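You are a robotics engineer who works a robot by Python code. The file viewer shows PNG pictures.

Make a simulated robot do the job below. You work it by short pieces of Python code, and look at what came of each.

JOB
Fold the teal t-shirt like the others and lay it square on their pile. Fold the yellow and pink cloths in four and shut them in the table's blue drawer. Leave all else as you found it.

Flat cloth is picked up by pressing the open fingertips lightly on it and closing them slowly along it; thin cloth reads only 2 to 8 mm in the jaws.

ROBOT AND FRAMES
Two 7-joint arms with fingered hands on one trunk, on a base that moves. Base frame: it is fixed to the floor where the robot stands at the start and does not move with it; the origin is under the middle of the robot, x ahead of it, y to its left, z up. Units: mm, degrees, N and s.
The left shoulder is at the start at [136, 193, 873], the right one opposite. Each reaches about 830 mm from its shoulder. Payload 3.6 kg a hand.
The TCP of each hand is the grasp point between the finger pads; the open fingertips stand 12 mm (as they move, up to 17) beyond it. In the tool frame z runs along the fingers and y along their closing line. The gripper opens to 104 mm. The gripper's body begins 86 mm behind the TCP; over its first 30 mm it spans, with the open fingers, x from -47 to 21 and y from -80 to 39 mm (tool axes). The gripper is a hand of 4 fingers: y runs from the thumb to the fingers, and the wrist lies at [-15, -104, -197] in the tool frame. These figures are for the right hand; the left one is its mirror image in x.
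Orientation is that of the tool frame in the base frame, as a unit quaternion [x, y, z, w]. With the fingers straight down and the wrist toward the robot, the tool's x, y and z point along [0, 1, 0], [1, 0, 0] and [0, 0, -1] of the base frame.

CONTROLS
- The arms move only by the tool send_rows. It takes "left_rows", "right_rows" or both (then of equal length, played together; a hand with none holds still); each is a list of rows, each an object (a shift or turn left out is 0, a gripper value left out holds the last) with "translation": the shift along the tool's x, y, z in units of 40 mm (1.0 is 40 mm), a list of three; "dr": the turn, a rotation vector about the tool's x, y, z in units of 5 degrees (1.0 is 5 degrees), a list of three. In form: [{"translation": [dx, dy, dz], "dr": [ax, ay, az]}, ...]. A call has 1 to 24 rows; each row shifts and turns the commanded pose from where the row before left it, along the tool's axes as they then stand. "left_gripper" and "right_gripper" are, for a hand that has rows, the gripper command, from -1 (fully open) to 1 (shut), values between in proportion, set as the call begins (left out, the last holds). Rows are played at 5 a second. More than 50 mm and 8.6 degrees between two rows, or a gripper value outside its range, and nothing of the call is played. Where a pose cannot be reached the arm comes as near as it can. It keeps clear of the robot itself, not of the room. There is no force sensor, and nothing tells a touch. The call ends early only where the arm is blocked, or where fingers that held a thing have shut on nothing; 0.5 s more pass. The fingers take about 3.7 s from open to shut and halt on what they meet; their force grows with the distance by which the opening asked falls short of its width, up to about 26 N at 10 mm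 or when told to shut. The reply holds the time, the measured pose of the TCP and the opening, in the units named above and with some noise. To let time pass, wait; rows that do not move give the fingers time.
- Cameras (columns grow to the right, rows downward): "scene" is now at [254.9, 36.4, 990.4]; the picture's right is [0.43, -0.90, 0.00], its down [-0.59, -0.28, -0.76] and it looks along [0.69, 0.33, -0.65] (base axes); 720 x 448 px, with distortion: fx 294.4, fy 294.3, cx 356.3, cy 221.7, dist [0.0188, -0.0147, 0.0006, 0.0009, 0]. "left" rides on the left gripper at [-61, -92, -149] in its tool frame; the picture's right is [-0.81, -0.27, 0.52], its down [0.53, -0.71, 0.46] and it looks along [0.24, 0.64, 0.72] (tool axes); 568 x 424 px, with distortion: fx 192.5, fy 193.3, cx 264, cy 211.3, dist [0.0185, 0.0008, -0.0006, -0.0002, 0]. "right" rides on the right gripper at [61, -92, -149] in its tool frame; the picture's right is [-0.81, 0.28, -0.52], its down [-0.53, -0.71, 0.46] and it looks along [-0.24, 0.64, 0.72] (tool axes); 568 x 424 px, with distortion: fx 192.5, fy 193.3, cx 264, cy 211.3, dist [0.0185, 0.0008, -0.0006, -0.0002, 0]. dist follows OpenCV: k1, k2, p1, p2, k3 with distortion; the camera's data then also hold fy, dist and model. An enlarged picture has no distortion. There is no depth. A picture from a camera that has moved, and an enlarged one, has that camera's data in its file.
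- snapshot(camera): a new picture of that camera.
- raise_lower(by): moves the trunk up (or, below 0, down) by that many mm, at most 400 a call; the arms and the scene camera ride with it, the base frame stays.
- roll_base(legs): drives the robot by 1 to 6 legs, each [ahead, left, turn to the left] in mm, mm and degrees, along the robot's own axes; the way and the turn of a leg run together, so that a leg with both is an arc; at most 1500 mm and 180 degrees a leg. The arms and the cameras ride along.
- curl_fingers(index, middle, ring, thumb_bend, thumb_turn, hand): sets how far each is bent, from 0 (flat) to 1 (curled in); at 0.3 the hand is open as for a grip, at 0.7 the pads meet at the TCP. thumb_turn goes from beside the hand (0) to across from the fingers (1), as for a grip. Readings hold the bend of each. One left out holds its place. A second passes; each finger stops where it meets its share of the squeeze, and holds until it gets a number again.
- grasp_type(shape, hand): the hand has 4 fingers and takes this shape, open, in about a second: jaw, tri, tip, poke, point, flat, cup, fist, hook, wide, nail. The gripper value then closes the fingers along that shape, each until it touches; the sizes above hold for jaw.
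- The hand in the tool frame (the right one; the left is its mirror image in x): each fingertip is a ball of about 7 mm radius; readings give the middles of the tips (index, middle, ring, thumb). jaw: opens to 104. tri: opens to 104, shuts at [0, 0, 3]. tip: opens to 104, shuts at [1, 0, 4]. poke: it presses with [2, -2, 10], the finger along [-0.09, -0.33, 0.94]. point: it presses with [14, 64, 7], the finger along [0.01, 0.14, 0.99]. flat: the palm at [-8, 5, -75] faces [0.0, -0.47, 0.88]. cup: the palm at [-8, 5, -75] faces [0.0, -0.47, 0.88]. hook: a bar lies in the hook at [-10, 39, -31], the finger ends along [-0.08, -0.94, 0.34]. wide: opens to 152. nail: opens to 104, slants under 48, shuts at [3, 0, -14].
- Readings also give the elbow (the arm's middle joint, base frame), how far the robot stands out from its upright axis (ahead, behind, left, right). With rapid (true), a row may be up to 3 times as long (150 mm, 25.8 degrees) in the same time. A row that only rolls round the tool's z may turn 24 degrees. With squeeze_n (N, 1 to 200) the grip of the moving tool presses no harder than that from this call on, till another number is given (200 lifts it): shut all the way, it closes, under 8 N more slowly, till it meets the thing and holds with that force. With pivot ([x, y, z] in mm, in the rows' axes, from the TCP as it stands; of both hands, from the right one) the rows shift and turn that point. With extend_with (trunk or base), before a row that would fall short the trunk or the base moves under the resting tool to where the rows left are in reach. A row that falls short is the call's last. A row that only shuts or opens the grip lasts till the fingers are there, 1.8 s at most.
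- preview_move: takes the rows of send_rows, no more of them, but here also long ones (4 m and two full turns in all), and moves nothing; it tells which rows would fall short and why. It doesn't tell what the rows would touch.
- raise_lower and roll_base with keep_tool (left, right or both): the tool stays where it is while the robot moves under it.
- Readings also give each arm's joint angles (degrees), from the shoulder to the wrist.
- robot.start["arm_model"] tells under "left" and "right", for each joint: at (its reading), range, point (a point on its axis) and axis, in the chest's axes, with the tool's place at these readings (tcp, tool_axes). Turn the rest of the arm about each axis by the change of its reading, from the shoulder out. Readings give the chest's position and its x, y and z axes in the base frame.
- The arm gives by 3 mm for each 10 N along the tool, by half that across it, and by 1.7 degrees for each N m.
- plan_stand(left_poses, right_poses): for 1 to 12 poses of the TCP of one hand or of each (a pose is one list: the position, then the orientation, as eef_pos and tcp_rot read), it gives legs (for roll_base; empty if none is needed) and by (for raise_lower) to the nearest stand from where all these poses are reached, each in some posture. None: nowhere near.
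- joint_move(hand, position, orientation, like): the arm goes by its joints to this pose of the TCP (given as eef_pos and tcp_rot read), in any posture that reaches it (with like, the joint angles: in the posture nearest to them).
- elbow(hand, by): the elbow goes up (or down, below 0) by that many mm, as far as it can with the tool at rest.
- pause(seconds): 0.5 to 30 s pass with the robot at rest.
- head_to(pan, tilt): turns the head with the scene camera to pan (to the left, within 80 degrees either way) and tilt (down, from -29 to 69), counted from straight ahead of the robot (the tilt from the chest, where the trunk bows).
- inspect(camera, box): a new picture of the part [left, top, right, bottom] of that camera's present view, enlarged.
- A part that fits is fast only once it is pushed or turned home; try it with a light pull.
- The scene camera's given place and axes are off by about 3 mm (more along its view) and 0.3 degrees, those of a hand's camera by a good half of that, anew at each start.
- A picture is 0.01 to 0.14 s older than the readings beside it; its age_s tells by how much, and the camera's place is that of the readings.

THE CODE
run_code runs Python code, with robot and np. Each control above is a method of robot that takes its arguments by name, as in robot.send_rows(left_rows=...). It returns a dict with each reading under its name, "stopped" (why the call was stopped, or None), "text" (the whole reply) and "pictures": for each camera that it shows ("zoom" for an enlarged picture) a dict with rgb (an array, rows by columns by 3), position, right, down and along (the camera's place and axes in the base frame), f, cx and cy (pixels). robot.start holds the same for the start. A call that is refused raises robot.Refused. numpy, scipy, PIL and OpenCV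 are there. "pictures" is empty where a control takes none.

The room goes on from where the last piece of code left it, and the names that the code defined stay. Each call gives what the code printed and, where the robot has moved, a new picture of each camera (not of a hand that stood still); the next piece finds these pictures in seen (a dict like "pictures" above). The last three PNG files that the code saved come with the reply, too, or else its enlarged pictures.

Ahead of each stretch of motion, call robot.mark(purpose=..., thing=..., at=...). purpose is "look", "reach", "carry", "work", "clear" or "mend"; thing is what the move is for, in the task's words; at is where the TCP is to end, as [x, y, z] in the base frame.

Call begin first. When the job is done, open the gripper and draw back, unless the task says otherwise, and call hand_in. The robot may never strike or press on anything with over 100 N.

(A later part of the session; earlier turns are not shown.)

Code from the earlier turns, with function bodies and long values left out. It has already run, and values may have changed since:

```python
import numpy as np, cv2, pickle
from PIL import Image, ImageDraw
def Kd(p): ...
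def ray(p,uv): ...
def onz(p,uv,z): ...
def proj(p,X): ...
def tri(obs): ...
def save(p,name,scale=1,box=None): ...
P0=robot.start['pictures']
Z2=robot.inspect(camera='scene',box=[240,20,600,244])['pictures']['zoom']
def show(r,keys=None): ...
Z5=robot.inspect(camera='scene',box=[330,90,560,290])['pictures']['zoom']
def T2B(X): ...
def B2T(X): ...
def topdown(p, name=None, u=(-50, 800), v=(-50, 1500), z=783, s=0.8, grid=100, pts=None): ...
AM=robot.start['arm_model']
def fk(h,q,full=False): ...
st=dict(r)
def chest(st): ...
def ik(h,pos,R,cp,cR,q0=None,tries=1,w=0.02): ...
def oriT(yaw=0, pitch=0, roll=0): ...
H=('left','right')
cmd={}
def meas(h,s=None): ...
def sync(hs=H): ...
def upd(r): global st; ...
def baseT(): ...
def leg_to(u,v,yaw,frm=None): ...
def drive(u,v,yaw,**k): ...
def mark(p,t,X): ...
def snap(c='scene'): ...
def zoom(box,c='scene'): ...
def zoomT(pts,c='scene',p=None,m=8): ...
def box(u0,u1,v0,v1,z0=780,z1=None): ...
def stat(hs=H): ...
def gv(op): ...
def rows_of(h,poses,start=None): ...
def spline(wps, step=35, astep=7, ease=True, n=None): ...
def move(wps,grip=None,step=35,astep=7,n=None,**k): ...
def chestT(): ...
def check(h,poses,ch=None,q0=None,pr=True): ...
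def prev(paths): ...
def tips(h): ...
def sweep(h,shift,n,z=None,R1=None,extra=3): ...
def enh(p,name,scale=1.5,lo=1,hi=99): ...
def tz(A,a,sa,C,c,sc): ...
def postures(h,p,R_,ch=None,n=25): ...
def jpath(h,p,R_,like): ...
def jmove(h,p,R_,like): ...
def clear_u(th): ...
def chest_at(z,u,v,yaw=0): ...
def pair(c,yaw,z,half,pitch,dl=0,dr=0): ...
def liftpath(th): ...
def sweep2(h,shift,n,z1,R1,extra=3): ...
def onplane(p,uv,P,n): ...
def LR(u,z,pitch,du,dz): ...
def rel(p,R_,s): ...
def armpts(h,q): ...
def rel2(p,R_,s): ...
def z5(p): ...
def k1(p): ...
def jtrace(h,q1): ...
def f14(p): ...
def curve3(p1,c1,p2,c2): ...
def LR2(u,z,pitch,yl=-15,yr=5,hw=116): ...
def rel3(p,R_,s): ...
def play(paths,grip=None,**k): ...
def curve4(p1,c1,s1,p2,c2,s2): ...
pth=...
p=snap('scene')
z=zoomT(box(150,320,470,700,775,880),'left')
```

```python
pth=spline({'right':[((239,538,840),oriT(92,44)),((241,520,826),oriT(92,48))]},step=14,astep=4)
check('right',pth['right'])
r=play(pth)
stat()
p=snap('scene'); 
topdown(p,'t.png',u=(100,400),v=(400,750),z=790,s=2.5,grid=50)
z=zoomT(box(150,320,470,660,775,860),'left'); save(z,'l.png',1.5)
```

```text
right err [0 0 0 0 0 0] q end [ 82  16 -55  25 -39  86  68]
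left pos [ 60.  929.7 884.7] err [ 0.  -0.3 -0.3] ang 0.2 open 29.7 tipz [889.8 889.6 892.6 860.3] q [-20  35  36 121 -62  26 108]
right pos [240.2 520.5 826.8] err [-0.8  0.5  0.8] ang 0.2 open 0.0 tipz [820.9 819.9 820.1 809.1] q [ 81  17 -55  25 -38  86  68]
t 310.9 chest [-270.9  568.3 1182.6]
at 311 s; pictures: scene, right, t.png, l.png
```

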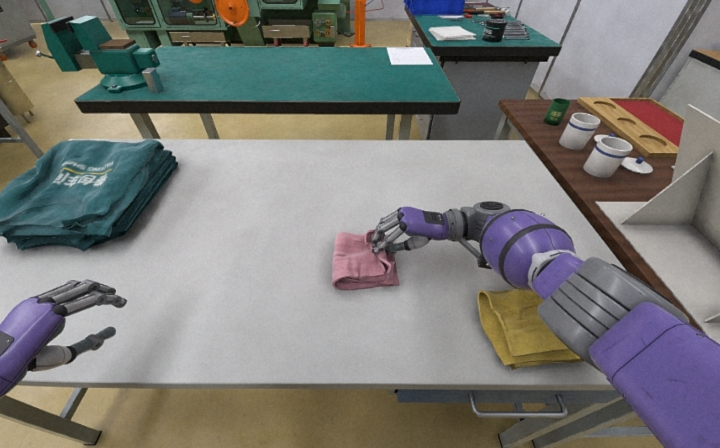

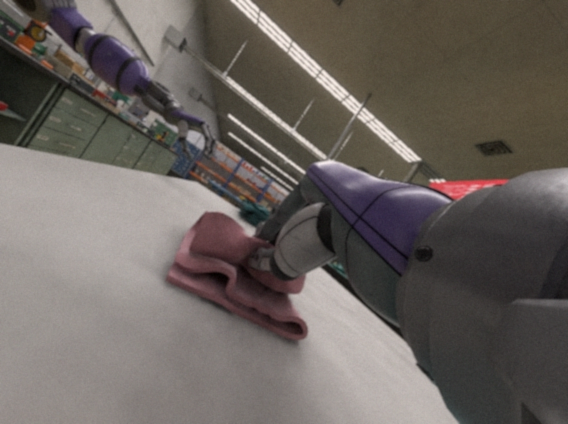

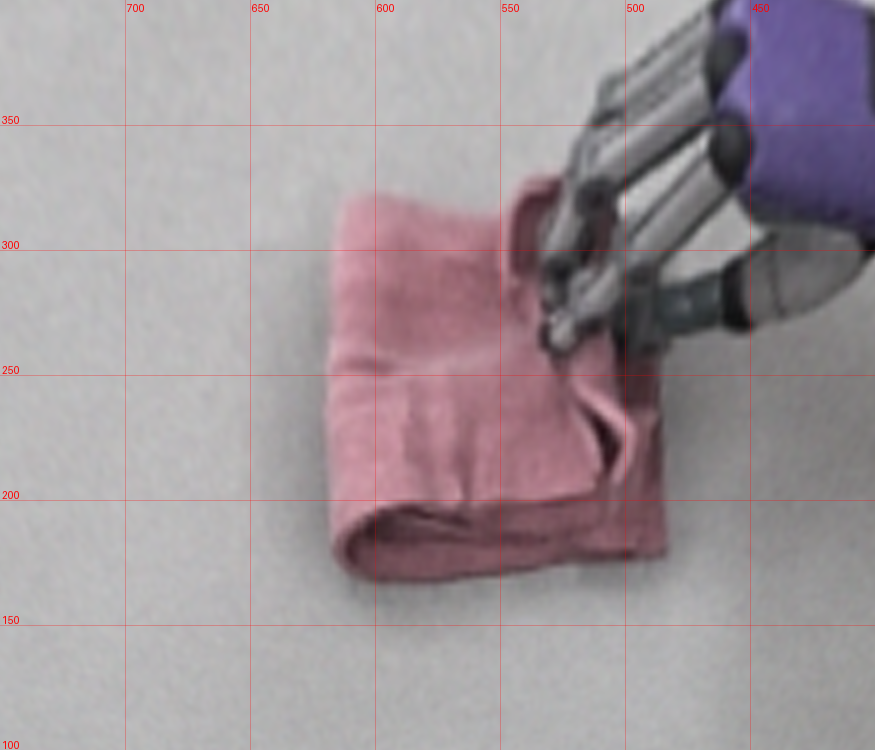

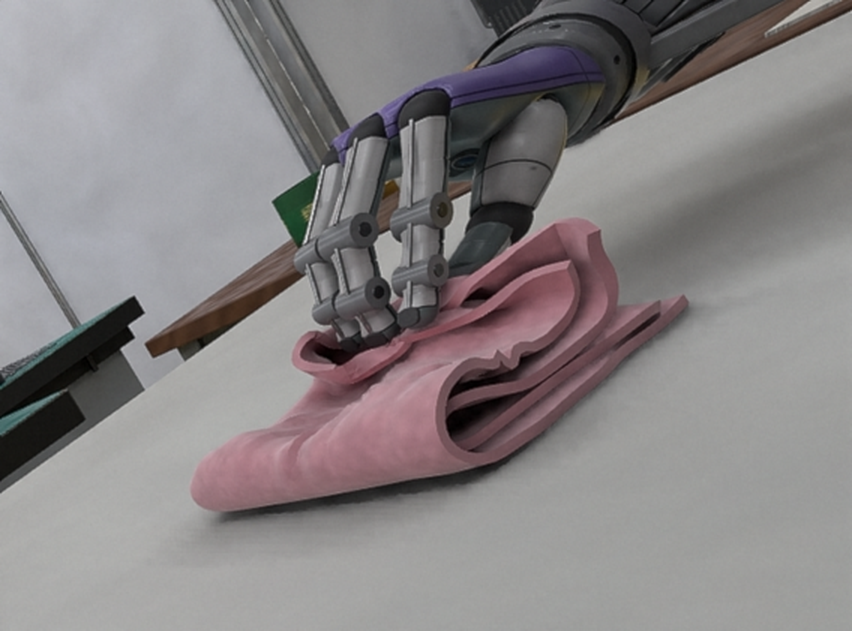

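```python
c,cr=chestT()
print(st['right_elbow'] if 'right_elbow' in st else [k for k in st if 'elbow' in k])
print(armpts('right',st['right_joint angles']))
pa=spline({'right':[((241,505,824),oriT(90,43)),((241,478,820),oriT(86,33)),((241,450,820),oriT(82,25))]},step=9,astep=4)
es,Q=check('right',pa['right'])
for q in Q[::3]: print(np.round(armpts('right',q)))
print([k for k in st])
```

```text
[642.0, 208.0, 1005.0]
(array([   2.3,  308.3, 1005.5]), array([263.5, 304.6, 880.8]))
right err [0 0 0 0 0 0 0 0 0 0] q end [ 80  39 -64  63 -52  60  92]
[[  -3.  296. 1003.]
 [ 261.  301.  885.]]
[[ -23.  248. 1004.]
 [ 249.  288.  912.]]
[[ -34.  217. 1016.]
 [ 238.  278.  938.]]
[[ -40.  200. 1026.]
 [ 231.  272.  955.]]
['stopped', 'text', 'time', 'left_eef_pos', 'left_tcp_rot', 'left_opening', 'left_shape', 'left_bend', 'left_fingertips', 'left_joint angles', 'left_elbow', 'right_eef_pos', 'right_tcp_rot', 'right_opening', 'right_shape', 'right_bend', 'right_fingertips', 'right_joint angles', 'right_elbow', 'trunk travel left (down, up)', 'robot x, y, heading', 'stands out', 'chest position', 'chest axes', 'head pan, tilt', 'pictures', "left joints allow a turn about the tool's z of", "right joints allow a turn about the tool's z of", 'left hand out of reach, approached as far as the arm can', 'right hand out of reach, approached as far as the arm can']
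at 311 s; pictures: none, as the robot has not moved
```

```python
mark('clear','pink cloth',(241,450,820))
hold=[((241,521,826),oriT(92,48)),((241,522,826),oriT(92,47)),((241,522,826),oriT(92,46))]
hold=[(np.array(a,float),b) for a,b in hold]
r=play({'right':hold+pa['right']},grip={'right':gv(26)})
stat()
p=snap('scene'); 
topdown(p,'t.png',u=(100,400),v=(400,750),z=795,s=2.5,grid=50)
z=zoomT(box(150,320,440,660,775,860),'left'); save(z,'l.png',1.5)
```

```text
left pos [ 60.  929.6 884.8] err [ 0.  -0.4 -0.2] ang 0.2 open 29.7 tipz [889.9 889.7 892.7 860.4] q [-20  35  36 121 -62  26 108]
right pos [240.6 450.7 820.3] err [-0.4  0.7  0.3] ang 0.5 open 27.4 tipz [818.1 818.7 822.  801.6] q [ 80  39 -64  63 -51  60  92]
t 314.4 chest [-270.9  568.2 1182.5]
at 314 s; pictures: scene, right, t.png, l.png
```

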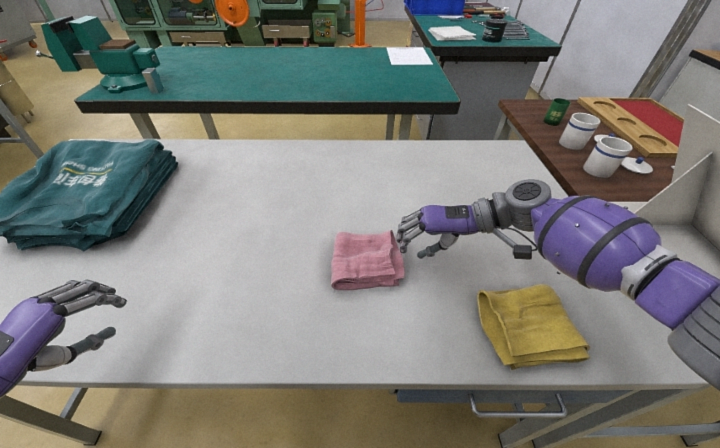

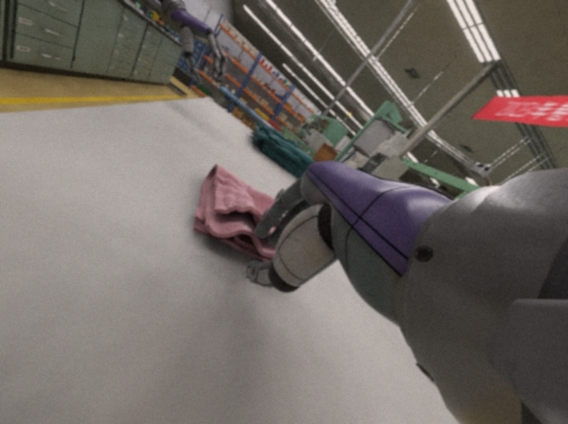

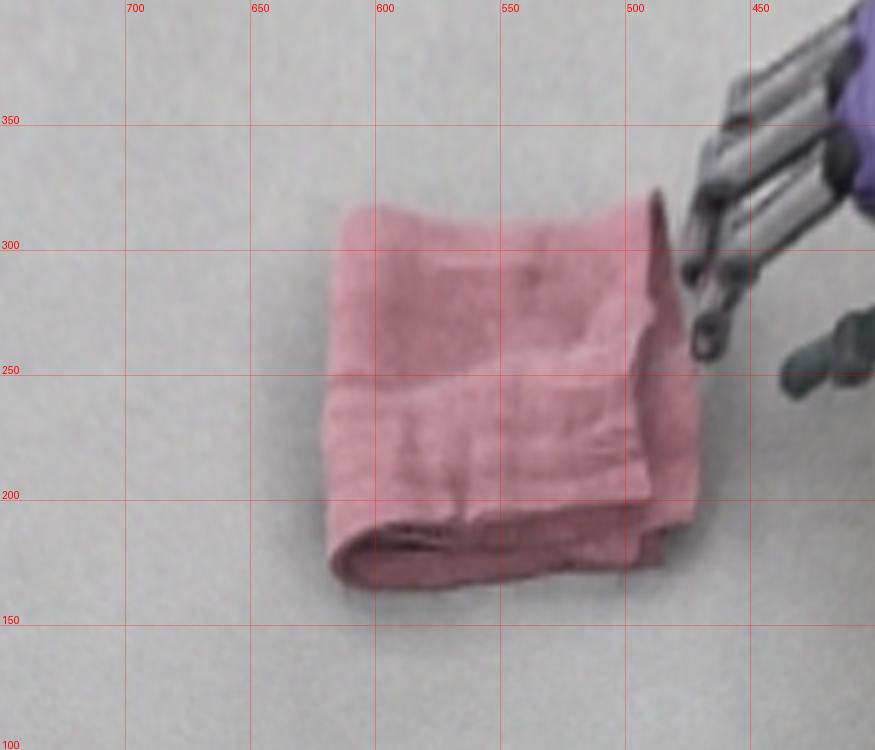

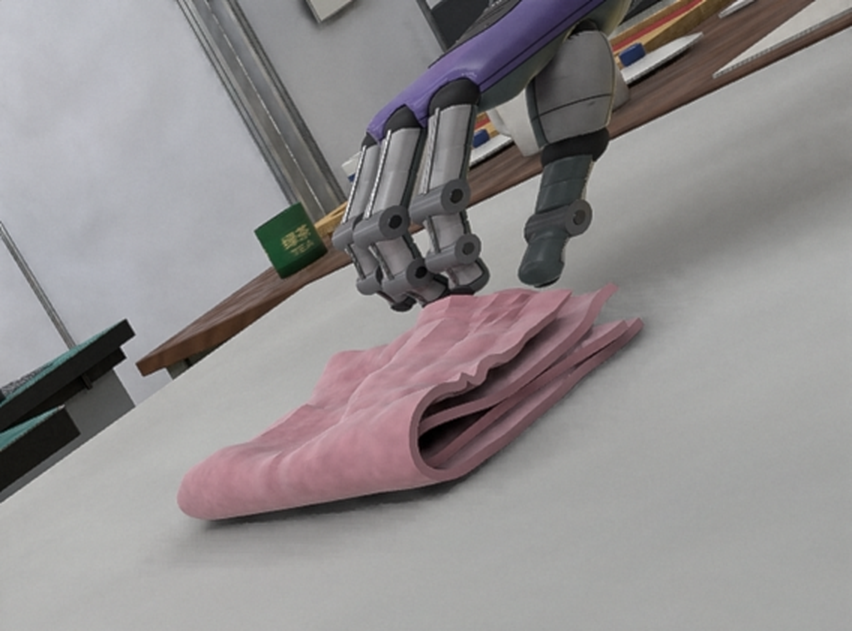

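```python
ZA=zoom([380,360,620,448],'scene'); save(ZA,'a.png',1.6)
for n in ('P0','P1','P2','P3','Z2','Z5'):
    q=globals()[n]; print(n,q['rgb'].shape,np.round(B2T(np.array(q['position']))),q['f'])
save(Z2,'b.png',1.5); save(Z5,'c.png',1.5)
print(st['trunk travel left (down, up)'],st['stands out'])
```

```text
Traceback (most recent call last):
  File "code126", line 3, in <module>
    q=globals()[n]; print(n,q['rgb'].shape,np.round(B2T(np.array(q['position']))),q['f'])
                            ~^^^^^^^
KeyError: 'rgb'
at 314 s; pictures: a.png
```

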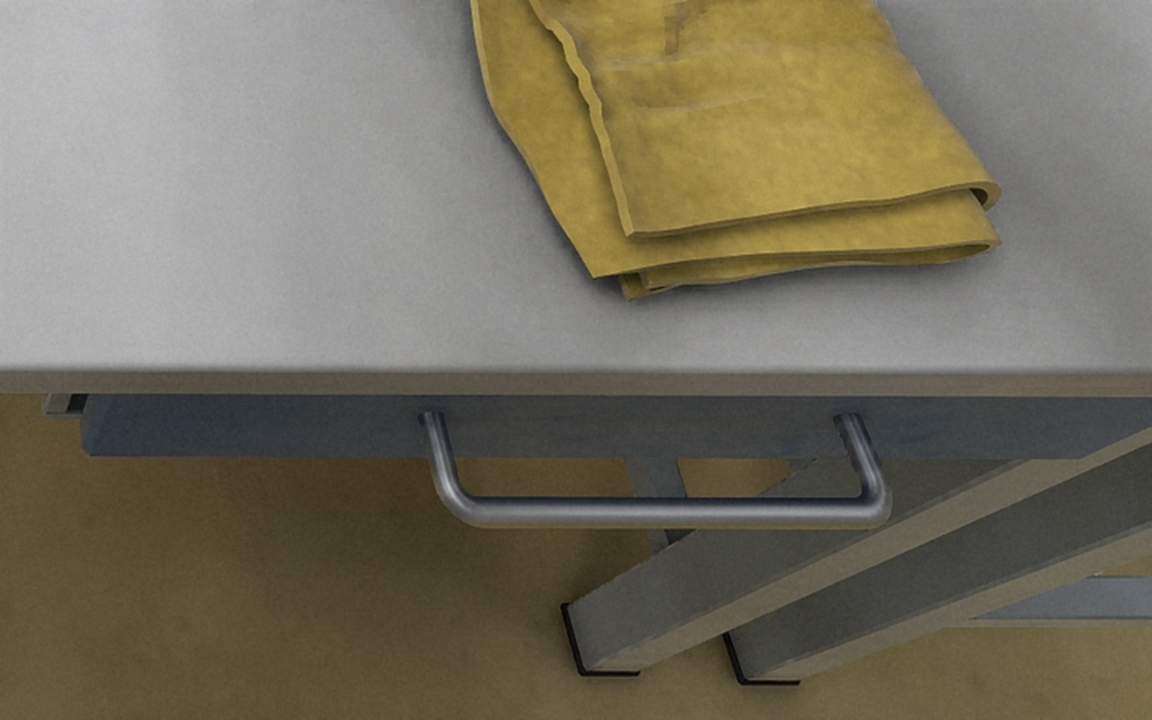

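```python
pics={}
for n,q in list(globals().items()):
    if isinstance(q,dict) and len(n)<=4:
        if 'rgb' in q: pics[n]=q
        else:
            for k,v in q.items():
                if isinstance(v,dict) and 'rgb' in v: pics[n+'.'+k]=v
H=T2B(np.array([-35,295,690.]))
for n,q in pics.items():
    uv=proj(q,H[None])[0]; hh,ww=q['rgb'].shape[:2]
    vis=0<uv[0]<ww and 0<uv[1]<hh and (H-q['position'])@np.array(q['along'])>0
    if vis: print(n,q['rgb'].shape,np.round(B2T(np.array(q['position']))),round(q['f']),np.round(uv))
print(st['trunk travel left (down, up)'],st['stands out'])
```

```text
Traceback (most recent call last):
  File "code127", line 6, in <module>
    for k,v in q.items():
               ~~~~~~~^^
RuntimeError: dictionary changed size during iteration
at 314 s; pictures: none, as the robot has not moved
```

```python
allpics={}
for n_,q_ in list(globals().items()):
    if isinstance(q_,dict) and len(n_)<=3:
        if 'rgb' in q_: allpics[n_]=q_
        else:
            for k_,v_ in list(q_.items()):
                if isinstance(v_,dict) and 'rgb' in v_: allpics[n_+'.'+k_]=v_
HH=T2B(np.array([-35,295,690.]))
for n_,q_ in allpics.items():
    uv=proj(q_,HH[None])[0]; hh,ww=q_['rgb'].shape[:2]
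    vis=0<uv[0]<ww and 0<uv[1]<hh and (HH-q_['position'])@np.array(q_['along'])>0
    if vis: print(n_,q_['rgb'].shape,np.round(B2T(np.array(q_['position']))),round(q_['f']),np.round(uv))
print(st['trunk travel left (down, up)'],st['stands out'])
```

```text
v (448, 720, 3) [-148.  568. 1294.] 294 [516. 424.]
p (448, 720, 3) [-148.  568. 1294.] 294 [516. 424.]
P0.scene (448, 720, 3) [-418.  252.  990.] 294 [367. 208.]
P0.left (424, 568, 3) [-231.  455.  937.] 192 [355. 143.]
Z2 (450, 720, 3) [-418.  252.  990.] 591 [255. 378.]
S (448, 720, 3) [-148.  568. 1294.] 294 [516. 424.]
L (424, 568, 3) [-231.  455.  937.] 192 [355. 143.]
P1.scene (448, 720, 3) [-505.  282. 1299.] 294 [395. 262.]
P1.right (424, 568, 3) [-230.   99. 1233.] 192 [ 58. 222.]
P1.left (424, 568, 3) [-231.  455. 1237.] 192 [375. 222.]
Z5 (450, 720, 3) [-505.  282. 1299.] 663 [248. 388.]
P2.scene (448, 720, 3) [-529.  257. 1270.] 294 [318. 122.]
P2.right (424, 568, 3) [-230.   99. 1233.] 192 [ 58. 222.]
P2.left (424, 568, 3) [-231.  455. 1237.] 192 [375. 222.]
q.seen.scene (448, 720, 3) [-148.  568. 1294.] 294 [516. 424.]
q.p (448, 720, 3) [-148.  568. 1294.] 294 [516. 424.]
q.P0.scene (448, 720, 3) [-418.  252.  990.] 294 [367. 208.]
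q.P0.left (424, 568, 3) [-231.  455.  937.] 192 [355. 143.]
q.Z2 (450, 720, 3) [-418.  252.  990.] 591 [255. 378.]
q.S (448, 720, 3) [-148.  568. 1294.] 294 [516. 424.]
q.L (424, 568, 3) [-231.  455.  937.] 192 [355. 143.]
q.P1.scene (448, 720, 3) [-505.  282. 1299.] 294 [395. 262.]
q.P1.right (424, 568, 3) [-230.   99. 1233.] 192 [ 58. 222.]
q.P1.left (424, 568, 3) [-231.  455. 1237.] 192 [375. 222.]
q.Z5 (450, 720, 3) [-505.  282. 1299.] 663 [248. 388.]
q.P2.scene (448, 720, 3) [-529.  257. 1270.] 294 [318. 122.]
q.P2.right (424, 568, 3) [-230.   99. 1233.] 192 [ 58. 222.]
q.P2.left (424, 568, 3) [-231.  455. 1237.] 192 [375. 222.]
q.q.scene (448, 720, 3) [-418.  252.  990.] 294 [367. 208.]
q.q.left (424, 568, 3) [-231.  455.  937.] 192 [355. 143.]
q.P3.scene (448, 720, 3) [-126.  659. 1299.] 294 [576. 443.]
q.S3 (448, 720, 3) [-126.  659. 1299.] 294 [576. 443.]
q.S1 (448, 720, 3) [-505.  282. 1299.] 294 [395. 262.]
q.P4.scene (448, 720, 3) [-126.  659. 1298.] 294 [576. 443.]
q.ZA (450, 720, 3) [-148.  568. 1294.] 884 [405. 349.]
q.pics.seen.scene (448, 720, 3) [-148.  568. 1294.] 294 [516. 424.]
P3.scene (448, 720, 3) [-126.  659. 1299.] 294 [576. 443.]
S3 (448, 720, 3) [-126.  659. 1299.] 294 [576. 443.]
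S1 (448, 720, 3) [-505.  282. 1299.] 294 [395. 262.]
P4.scene (448, 720, 3) [-126.  659. 1298.] 294 [576. 443.]
ZA (450, 720, 3) [-148.  568. 1294.] 884 [405. 349.]
[-406.0, 130.0] [610.0, 260.0, 510.0, 440.0]
at 314 s; pictures: none, as the robot has not moved
```

```python
def crop(p,b,s,name):
    im=Image.fromarray(p['rgb']).crop(b).resize((int((b[2]-b[0])*s),int((b[3]-b[1])*s)),Image.BICUBIC); im.save(name)
crop(P0['scene'],(220,150,520,270),4,'a.png')
crop(Z2,(0,250,720,450),2,'b.png')
crop(Z5,(0,250,720,450),2,'c.png')
```

```text
at 314 s; pictures: a.png, b.png, c.png
```

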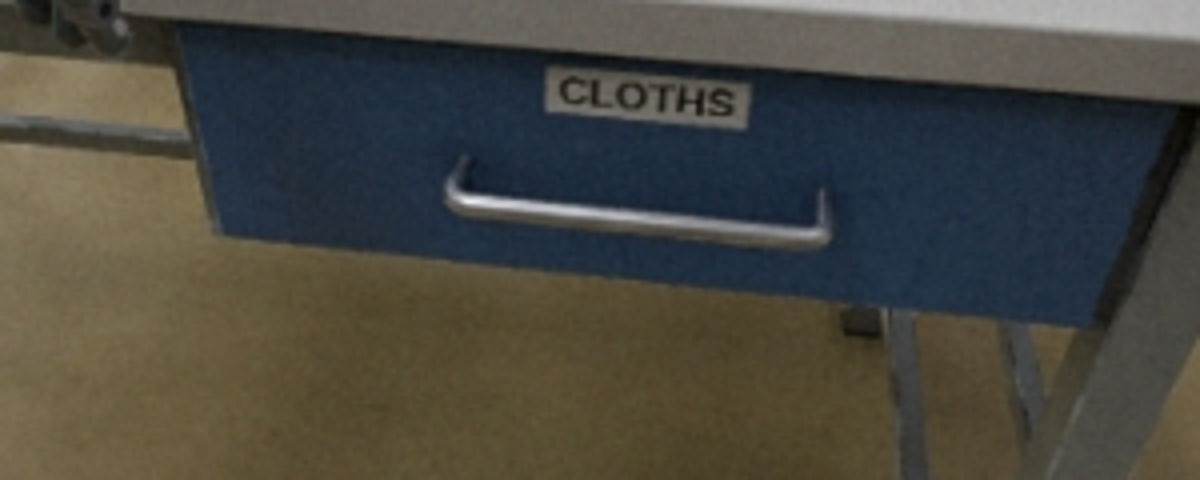

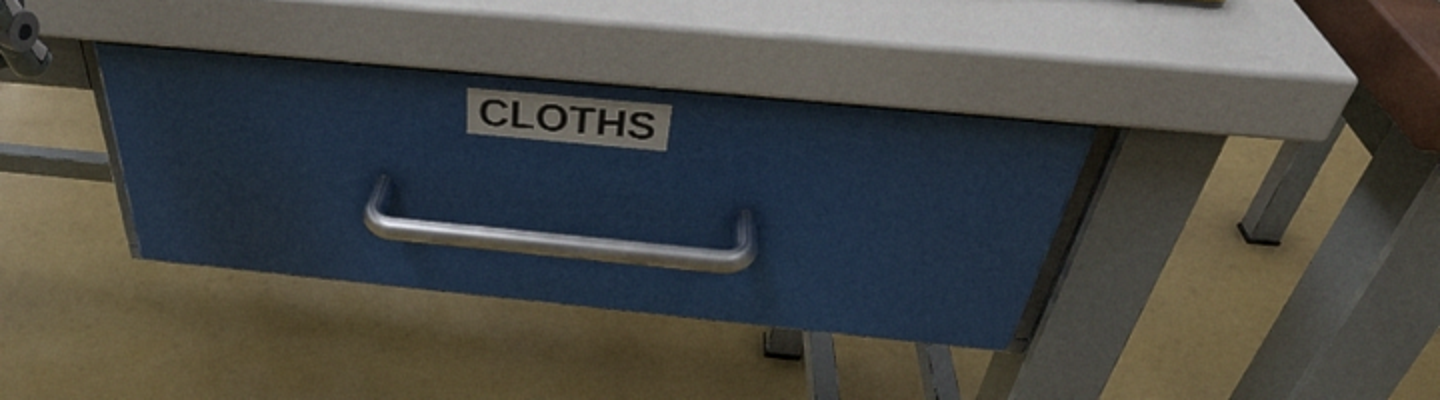

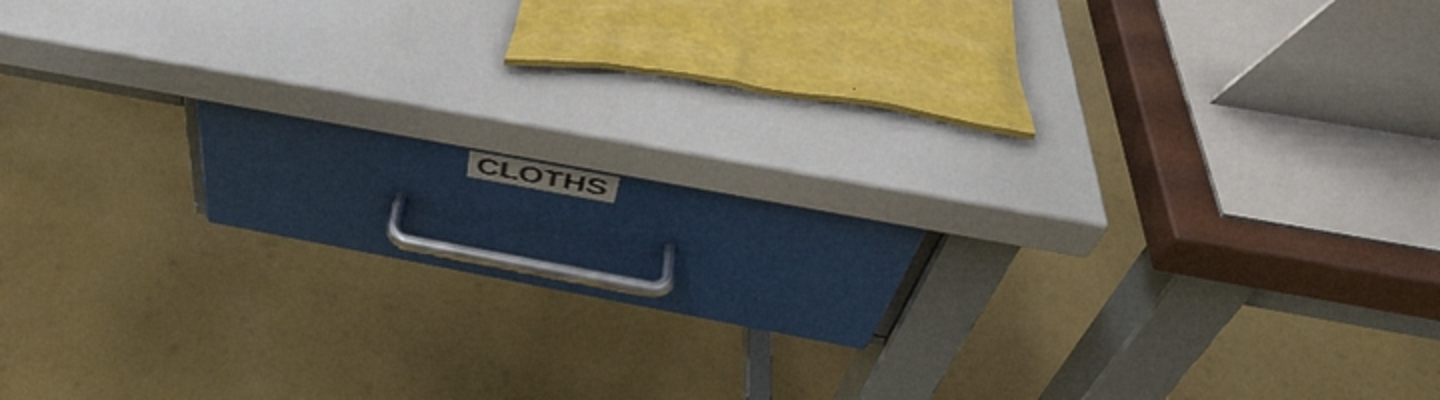

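```python
f2=lambda x,y:(x/2,250+y/2); fa=lambda x,y:(x/1.6,y/1.6)
feat={'rootL':[(385,178),(401,198),(430,415)],'rootR':[(746,212),(669,247),(847,417)],
'bendL':[(376,222),(398,236),(460,506)],'bendR':[(742,258),(664,286),(876,506)],
'botL':[(141,258),(208,221),(91,456)],'botR':[(1008,350),(863,347),(1080,458)]}
for k_,(a,b,c_) in feat.items():
    X=tri([(Z2,f2(*a)),(Z5,f2(*b)),(ZA,fa(*c_))])
    X=X[0] if isinstance(X,tuple) else X
    print(k_,np.round(B2T(X),1))
# bar centre line
for nm,pp,uv in (('Z2',Z2,f2(560,244)),('Z5',Z5,f2(530,265)),('ZA',ZA,fa(680,512))):
    print(nm,[np.round(B2T(onz(pp,uv,z_)),1) for z_ in (670,680,690)])
for nm,pp,uv in (('under edge',Z2,f2(1327,140)),('top edge',Z2,f2(1357,80)),('topL',Z2,f2(98,43)),('topR',Z2,f2(1096,126))):
    print(nm,[np.round(B2T(onz(pp,uv,z_)),1) for z_ in (735,745,755,780)])
```

```text
rootL [ 11.8 359.2 688.4]
rootR [ 10.9 199.8 688.9]
bendL [-17.6 355.9 686.8]
bendR [-17.2 201.1 686. ]
botL [ 12.  484.4 628.9]
botR [ 12.   73.4 626.9]
Z2 [array([  2.3, 277.1, 670. ]), array([-10.8, 276.4, 680. ]), array([-24. , 275.6, 690. ])]
Z5 [array([ -7.2, 277.1, 670. ]), array([-15.1, 277.1, 680. ]), array([-23. , 277.2, 690. ])]
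ZA [array([-16.4, 268.2, 670. ]), array([-18.5, 273. , 680. ]), array([-20.6, 277.8, 690. ])]
under edge [array([ 33.5, -23.4, 735. ]), array([ 15.8, -12.6, 745. ]), array([ -1.9,  -1.8, 755. ]), array([-46. ,  25.2, 780. ])]
top edge [array([ 86.7, -54.5, 735. ]), array([ 66.9, -42.5, 745. ]), array([ 47.2, -30.5, 755. ]), array([ -2.2,  -0.5, 780. ])]
topL [array([ 32.5, 492.5, 735. ]), array([ 14.9, 483.1, 745. ]), array([ -2.8, 473.7, 755. ]), array([-46.8, 450.1, 780. ])]
topR [array([ 29.9,  65.1, 735. ]), array([ 12.4,  72.5, 745. ]), array([ -5.1,  79.8, 755. ]), array([-49. ,  98.1, 780. ])]
at 314 s; pictures: none, as the robot has not moved
```

```python
def hookpose(ub,vb=285,zb=688,p=52,yaw=0):
    R_=oriT(yaw,p); return np.array([ub,vb,zb])-R_@np.array([-10,39,-31.]),R_
lo_,hi_=np.array(AM['right']['range']).T
def best(h,p,R_,ch,n=8):
    lo,hi=np.array(AM[h]['range']).T;b=None
    for k in range(n):
        e,q_=ik(h,p,R_,ch[0],ch[1],lo+(hi-lo)*(.15+.7*np.random.rand(7)))
        m=np.minimum(q_-lo,hi-q_).min() if e<1 else -e
        if b is None or m>b[0]: b=(m,q_)
    return b
keys={'H0':hookpose(-20),'H1':hookpose(-290),'pink':((235,595,793),oriT(90,-8)),'yel-90':((100,215,793),oriT(-90,-8)),'yel90':((100,215,793),oriT(90,20)),
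'pl1':((-75,190,660),oriT(0,-5)),'pl2':((-75,370,660),oriT(0,-5)),'hang':((-190,190,800),oriT(0,-5))}
import time;t0=time.time()
for (u_,v_,z_) in [(-450,570,1183),(-450,570,1100),(-480,520,1100),(-480,600,1050),(-420,650,1100),(-520,450,1050)]:
    ch=chest_at(z_,u_,v_)
    print((u_,v_,z_),{k:int(best('right',*p_,ch,5)[0]) for k,p_ in keys.items()},round(time.time()-t0))
```

```text
(-450, 570, 1183) {'H0': 45, 'H1': 44, 'pink': -55, 'yel-90': 15, 'yel90': -29, 'pl1': 43, 'pl2': 30, 'hang': 8} 2
(-450, 570, 1100) {'H0': 46, 'H1': 23, 'pink': -25, 'yel-90': 15, 'yel90': 11, 'pl1': 26, 'pl2': 12, 'hang': -13} 3
(-480, 520, 1100) {'H0': 47, 'H1': 39, 'pink': -58, 'yel-90': 13, 'yel90': 23, 'pl1': 24, 'pl2': 17, 'hang': -36} 5
(-480, 600, 1050) {'H0': 38, 'H1': 29, 'pink': -31, 'yel-90': 17, 'yel90': -13, 'pl1': 26, 'pl2': 8, 'hang': 3} 7
(-420, 650, 1100) {'H0': 47, 'H1': 20, 'pink': 28, 'yel-90': 13, 'yel90': -16, 'pl1': 35, 'pl2': 12, 'hang': 12} 8
(-520, 450, 1050) {'H0': 37, 'H1': 29, 'pink': -95, 'yel-90': 10, 'yel90': 12, 'pl1': 17, 'pl2': 18, 'hang': -67} 10
at 314 s; pictures: none, as the robot has not moved
```

```python
keys['pink75']=((232,595,793),oriT(75,-8)); keys['yel-75']=((105,215,793),oriT(-78,-8)); keys['hang']=((-170,190,790),oriT(0,10)); keys['hang2']=((-170,370,790),oriT(0,10))
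keys.pop('yel90')
for (u_,v_,z_) in [(-400,650,1183),(-400,700,1183),(-420,680,1150),(-400,620,1150),(-380,700,1183),(-430,640,1120)]:
    ch=chest_at(z_,u_,v_)
    print((u_,v_,z_),{k:int(best('right',*p_,ch,6)[0]) for k,p_ in keys.items()})
p=snap('scene')
topdown(p,'t.png',u=(-30,230),v=(130,400),z=795,s=3,grid=50)
```

```text
(-400, 650, 1183) {'H0': 51, 'H1': 26, 'pink': -6, 'yel-90': 22, 'pl1': 49, 'pl2': 27, 'hang': 24, 'pink75': 33, 'yel-75': 23, 'hang2': -16}
(-400, 700, 1183) {'H0': 49, 'H1': 32, 'pink': -4, 'yel-90': 23, 'pl1': 59, 'pl2': 31, 'hang': 34, 'pink75': 36, 'yel-75': 40, 'hang2': 3}
(-420, 680, 1150) {'H0': 44, 'H1': 23, 'pink': -5, 'yel-90': 20, 'pl1': 50, 'pl2': 24, 'hang': 25, 'pink75': 34, 'yel-75': 15, 'hang2': -25}
(-400, 620, 1150) {'H0': 60, 'H1': 24, 'pink': 25, 'yel-90': 7, 'pl1': 37, 'pl2': 18, 'hang': 13, 'pink75': 36, 'yel-75': 28, 'hang2': -54}
(-380, 700, 1183) {'H0': 57, 'H1': 28, 'pink': 31, 'yel-90': 27, 'pl1': 57, 'pl2': 29, 'hang': 33, 'pink75': 44, 'yel-75': 34, 'hang2': 3}
(-430, 640, 1120) {'H0': 56, 'H1': 35, 'pink': -5, 'yel-90': 29, 'pl1': 24, 'pl2': 16, 'hang': 14, 'pink75': 33, 'yel-75': 19, 'hang2': -67}
at 314 s; pictures: t.png
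```

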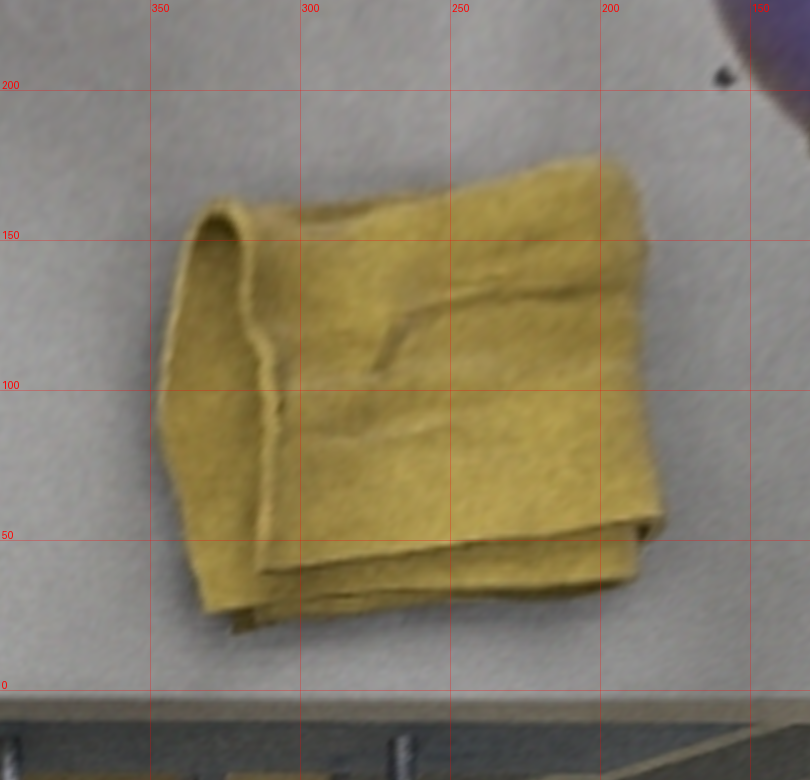

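```python
pa=spline({'right':[((225,400,865),oriT(70,28)),((130,270,905),oriT(30,40))]},step=35,astep=7)
es,Q=check('right',pa['right'])
c,cr=chestT()
for q_ in Q[::2]: print(np.round(armpts('right',q_)).ravel())
ch=chest_at(1183,-390,700)
sv=cmd['right']; cmd['right']=(np.array([130-66,270+130,905.]),oriT(30,40))
pb=spline({'right':[((-60,330,860),oriT(10,52)),hookpose(-90,300,760,58),hookpose(-22,300,716,58),hookpose(-21,300,688,58),hookpose(-290,300,688,58)]},step=35,astep=7)
cmd['right']=sv
es,Q2=check('right',pb['right'],ch,Q[-1])
c,cr=ch
for q_,p_ in list(zip(Q2,pb['right']))[::2]: print(np.round(p_[0]),np.round(armpts('right',q_)).ravel(),np.round(q_))
c,cr=chestT()
```

```text
right err [0 0 0 0 0 0 0 0 0 0] q end [-16  68  19 118 -16  10  76]
[ -53.  181. 1031.  218.  258.  966.]
[-106.  128. 1050.  165.  214.  992.]
[-164.   92. 1074.  100.  183.  998.]
[-222.   72. 1100.   33.  163.  998.]
[-292.   78. 1083.  -28.  154.  991.]
right err [0 0 0 0 0 0 0 0 0 0 0 0 0 0 0 0 0 0 0 0 0 0 0 0] q end [ -7  13  32  35 -17  96  29]
[ 45. 390. 904.] [-403.  223. 1068. -132.  279.  983.] [-21.  63.  24. 120. -17.  11.  75.]
[-16. 356. 891.] [-490.  281. 1035. -213.  270.  952.] [-29.  44.  32. 122. -20.  18.  68.]
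[-56. 333. 866.] [-531.  348. 1002. -267.  274.  909.] [-28.  28.  32. 119. -21.  26.  60.]
[-71. 321. 823.] [-530.  392.  969. -289.  279.  855.] [-23.  19.  31. 110. -21.  34.  53.]
[-82. 312. 754.] [-504.  425.  932. -302.  286.  777.] [-14.  13.  29.  93. -21.  45.  45.]
[-80. 310. 702.] [-469.  440.  905. -302.  295.  718.] [ -6.  10.  29.  78. -21.  53.  38.]
[-19. 310. 672.] [-408.  431.  882. -241.  295.  688.] [  7.  12.  26.  65. -22.  54.  36.]
[-18. 310. 638.] [-374.  426.  875. -240.  295.  654.] [ 13.  13.  25.  51. -22.  61.  32.]
[-42. 310. 638.] [-391.  428.  878. -265.  295.  654.] [ 10.  12.  26.  53. -22.  63.  32.]
[-94. 310. 638.] [-423.  432.  886. -317.  295.  654.] [  4.  11.  28.  54. -21.  67.  32.]
[-171.  310.  638.] [-457.  435.  900. -394.  295.  654.] [ -3.  11.  30.  52. -19.  76.  31.]
[-262.  310.  638.] [-475.  428.  911. -484.  295.  654.] [ -7.  12.  32.  40. -17.  91.  29.]
at 314 s; pictures: none, as the robot has not moved
```

```python
mark('reach','blue drawer handle',hookpose(-21,290,688,58)[0])
r=play(pa)
r=drive(-390,700,0)
stat()
```

```text
base [-386.   697.7    0.1]
left pos [  -4.4 1058.   884.8] err [0. 0. 0.] ang 0.0 open 29.7 tipz [889.9 889.7 892.7 860.4] q [-20  35  36 121 -62  26 108]
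right pos [ 66.7 398.4 905.4] err [0. 0. 0.] ang 0.0 open 27.4 tipz [908.1 908.5 911.5 882.5] q [-19  72  19 118   8  10  54]
t 319.1 chest [-334.8  696.  1182.9]
at 319 s; pictures: scene, right, left
```

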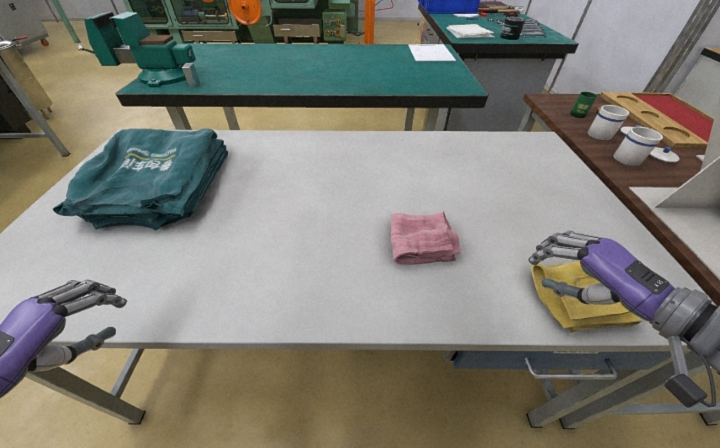

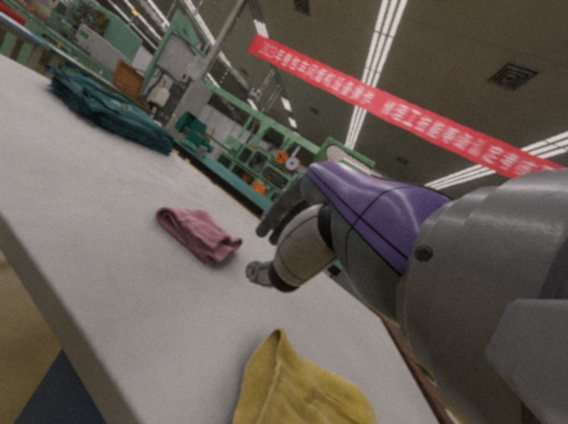

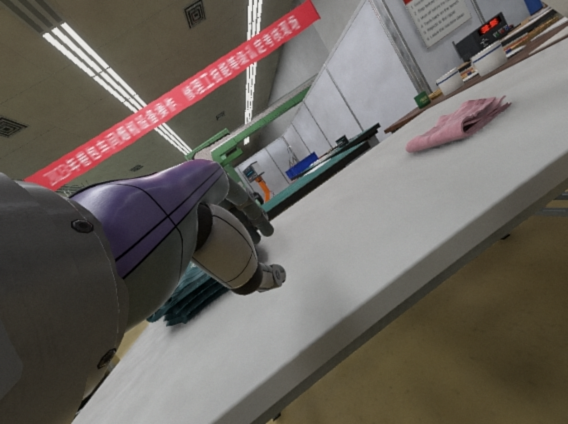

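```python
upd(robot.head_to(pan=-40,tilt=55))
upd(robot.grasp_type(shape='hook',hand='right')); sync(['right'])
print(st['right_fingertips'],st['right_bend'],st['right_opening'])
pb=spline({'right':[((-55,330,865),oriT(10,52)),hookpose(-85,285,790,58),hookpose(-62,280,730,58)]},step=35,astep=7)
check('right',pb['right'])
r=play(pb); stat()
z=zoomT(box(-160,30,180,380,640,790),'scene'); save(z,'a.png',1.6)
save(snap('right'),'b.png',2)
```

```text
[[8.3, 35.0, -16.1], [-10.3, 40.8, -7.5], [-29.3, 32.7, -14.5], [49.2, 48.3, -41.4]] [0.57, 0.48, 0.56, 0.76, 0.16] 40.0
right err [0 0 0 0 0 0 0 0 0 0 0 0] q end [-3 20 17 68 -3 55 27]
left pos [  -4.6 1058.   884.8] err [-0.1 -0.1  0. ] ang 0.1 open 29.7 tipz [889.9 889.7 892.7 860.4] q [-20  35  36 121 -62  26 108]
right pos [-57.2 290.2 680.8] err [-0.8  0.2  0.3] ang 0.2 open 40.0 tipz [710.6 710.4 709.1 737.2] q [-3 20 16 68 -3 55 27]
t 325.1 chest [-334.8  695.9 1182.9]
at 325 s; pictures: scene, right, a.png, b.png
```

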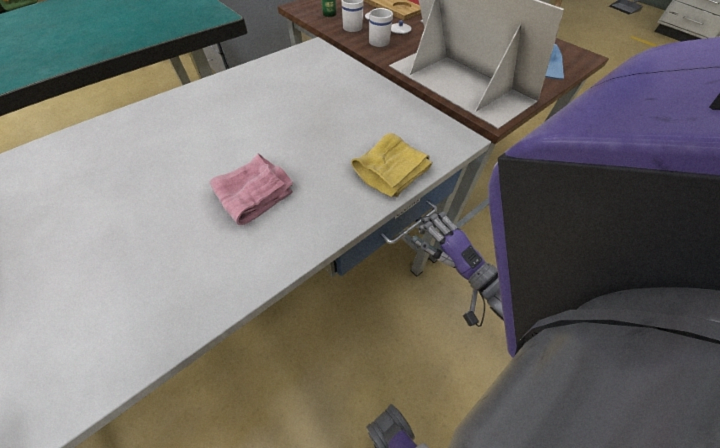

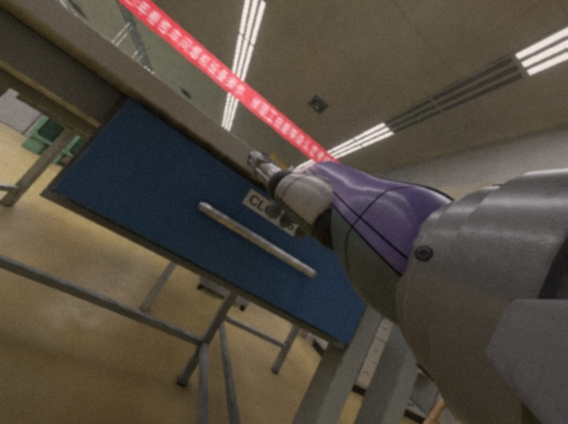

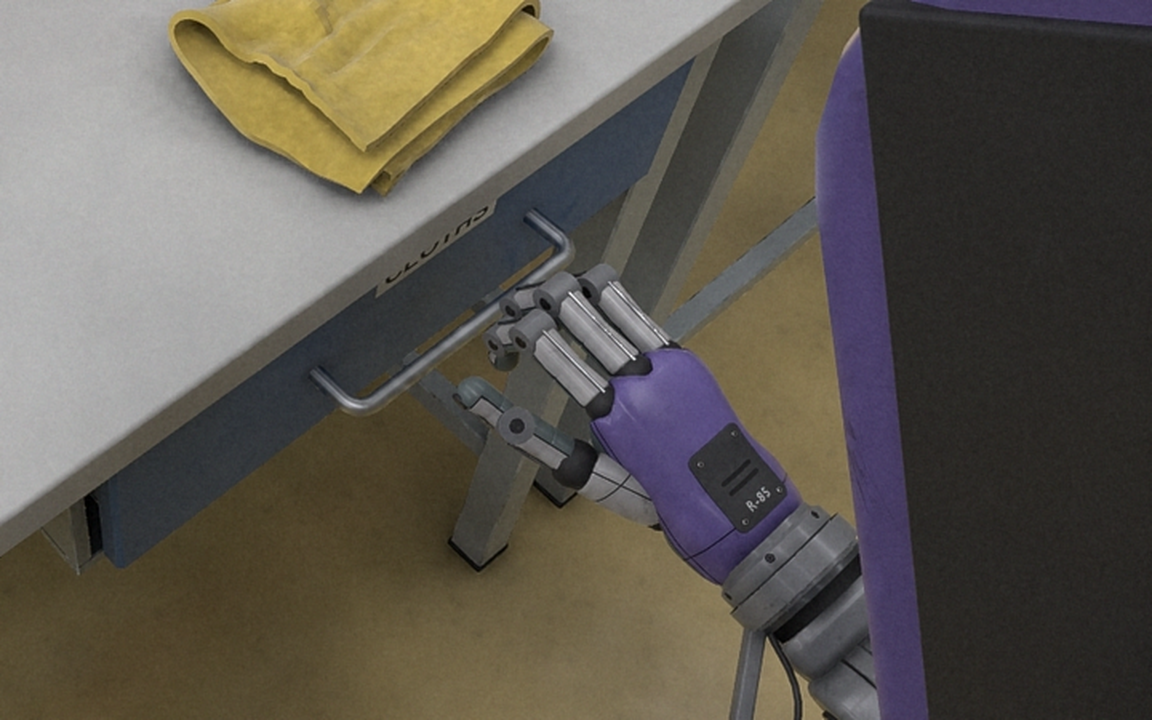

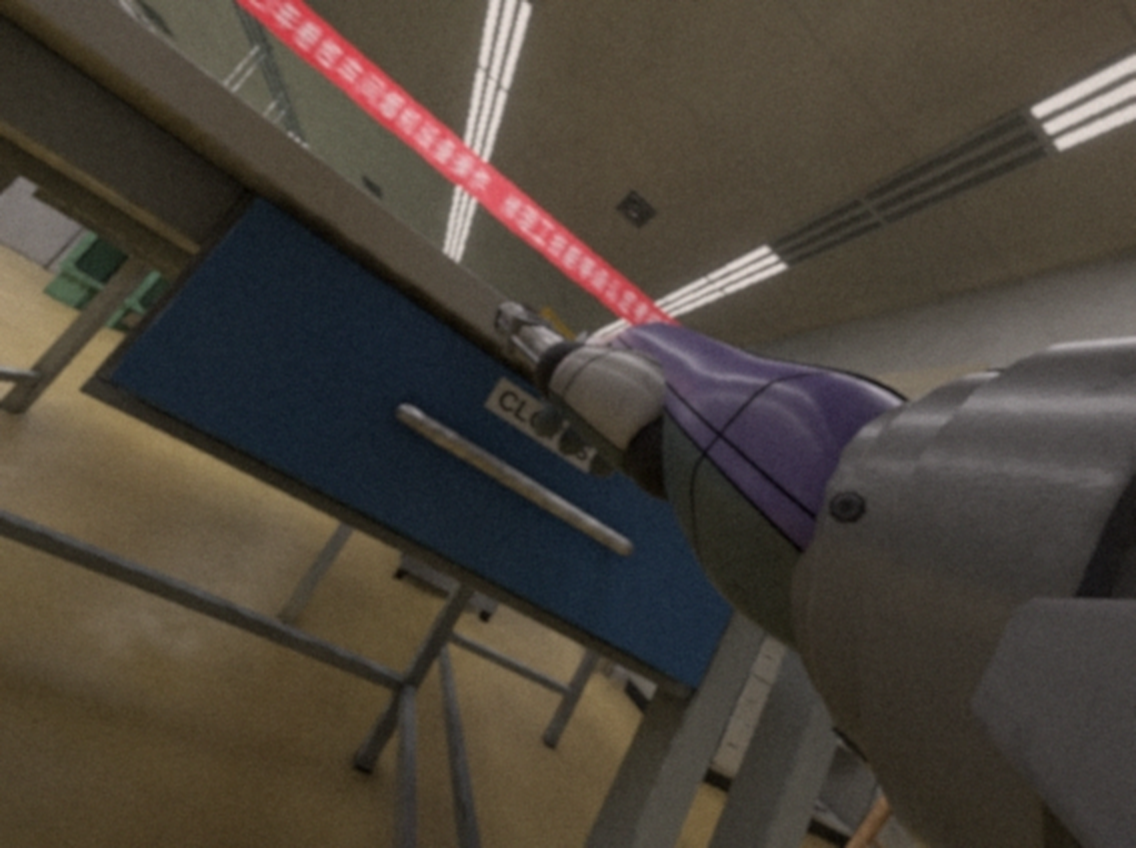

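```python
ZS=z; PR=snap('right')
ZR=zoom([190,180,330,290],'right'); save(ZR,'b.png',1.5)
def T3(l):
    X=tri(l); X=X[0] if isinstance(X,tuple) else X; return np.round(B2T(X),1)
print('bendL',T3([(ZS,fa(357,406)),(PR,(407/2,413/2))]),'bendR',T3([(ZS,fa(565,250)),(PR,(625/2,547/2))]))
print('botL',T3([(ZS,fa(122,568)),(PR,(113/2,378/2))]))
for nm,uv in (('rootL',fa(317,374)),('rootR',fa(531,215)),('barmid',fa(440,352))): print(nm,np.round(B2T(onz(ZS,uv,688)),1))
P_,R_=meas('right')
for t_ in tips('right'):
    X=P_+R_@t_; print(np.round(X,1),np.round(proj(ZS,T2B(X[None]))[0]*1.6))
for nm,uv,x_ in (('idxDIP',(494,343),8+7),('idxPIP',(520,342),8+8),('midDIP',(510,309),-10+7),('midPIP',(547,302),-10+8)):
    # intersect with plane of constant tool x
    a=B2T(np.array(ZS['position'])); b=B2T(onz(ZS,fa(*uv),700)); d=b-a
    t=((P_+R_[:,0]*x_-a)@R_[:,0])/(d@R_[:,0]); X=a+d*t; print(nm,np.round(X,1),np.round(R_.T@(X-P_),1))
```

```text
bendL [-16.8 356.3 687.6] bendR [-18.6 202.5 686.9]
botL [ 14.1 483.5 627.9]
rootL [  9.4 359.5 688. ]
rootR [  9.3 200.3 688. ]
barmid [-21.1 302.7 688. ]
[-54.1 297.7 717.6] [505. 357.]
[-45.8 280.2 717.4] [517. 327.]
[-53.6 261.  716.1] [555. 317.]
[-66.  339.7 744.2] [472. 391.]
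idxDIP [-50.2 305.3 732.1] [ 15.   47.3 -21.1]
idxPIP [-63.2 306.3 748.9] [ 16.   54.7 -41. ]
midDIP [-43.  287.3 735.7] [ -3.   54.2 -16.9]
midPIP [-60.2 288.3 761.1] [ -2.   66.6 -44.9]
at 325 s; pictures: b.png
```

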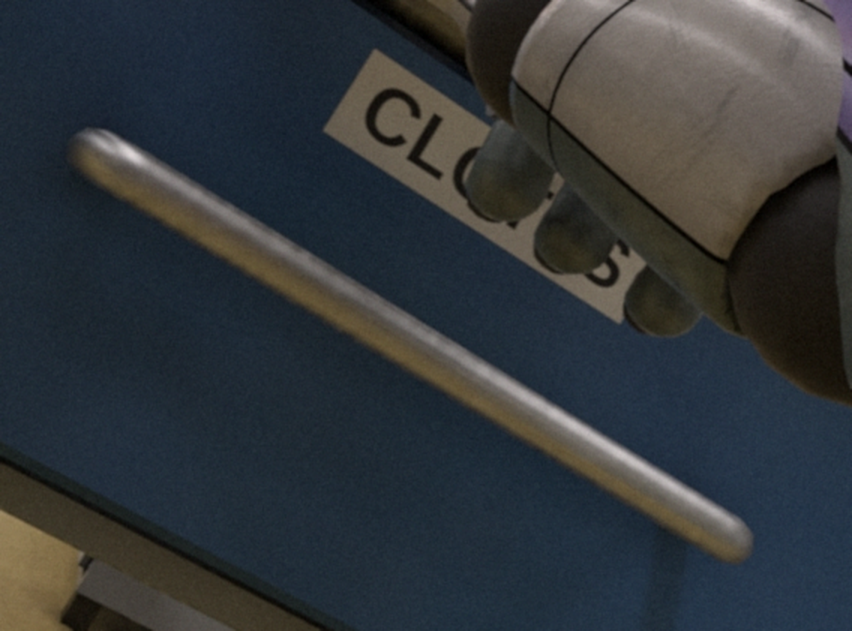

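```python
pb=spline({'right':[hookpose(-28,280,720,59),hookpose(-17,280,711,59),hookpose(-17,280,692,58)]},step=12,astep=7)
r=play(pb); stat(); print(st['right_fingertips'])
z=zoomT(box(-120,30,180,380,660,770),'scene'); save(z,'a.png',1.3)
mark('work','blue drawer, pull open',hookpose(-270,280,691,58)[0])
r=move({'right':[hookpose(-60,280,691,57)]},step=9); stat(); print(st['right_fingertips'])
z=zoomT(box(-160,30,80,490,640,770),'scene'); save(z,'b.png',1.5)
```

```text
left pos [  -4.5 1057.9  884.8] err [-0.  -0.1  0. ] ang 0.1 open 29.7 tipz [889.9 889.7 892.7 860.4] q [-20  35  36 121 -62  26 108]
right pos [-11.2 289.8 642.6] err [ 0.2 -0.2  0.1] ang 0.2 open 40.0 tipz [672.4 672.2 670.9 699. ] q [12 21 12 49 -4 61 26]
t 327.1 chest [-334.6  695.8 1182.9]
[[7.4, 32.9, -16.8], [-10.1, 37.1, -9.7], [-29.3, 31.8, -15.6], [49.4, 49.3, -40.9]]
left pos [  -4.3 1058.   884.7] err [ 0.1 -0.  -0.1] ang 0.0 open 29.7 tipz [889.8 889.6 892.6 860.3] q [-20  35  36 121 -62  26 108]
right pos [-53.3 290.1 641.6] err [2.  0.1 0.2] ang 0.4 open 39.8 tipz [671.3 671.  668.7 698.1] q [ 5 20 13 54 -4 61 26]
t 328.9 chest [-334.5  695.9 1182.9]
[[7.4, 32.9, -16.8], [-10.1, 37.1, -9.7], [-28.1, 30.5, -15.6], [49.4, 49.3, -40.9]]
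at 329 s; pictures: scene, right, a.png, b.png
```

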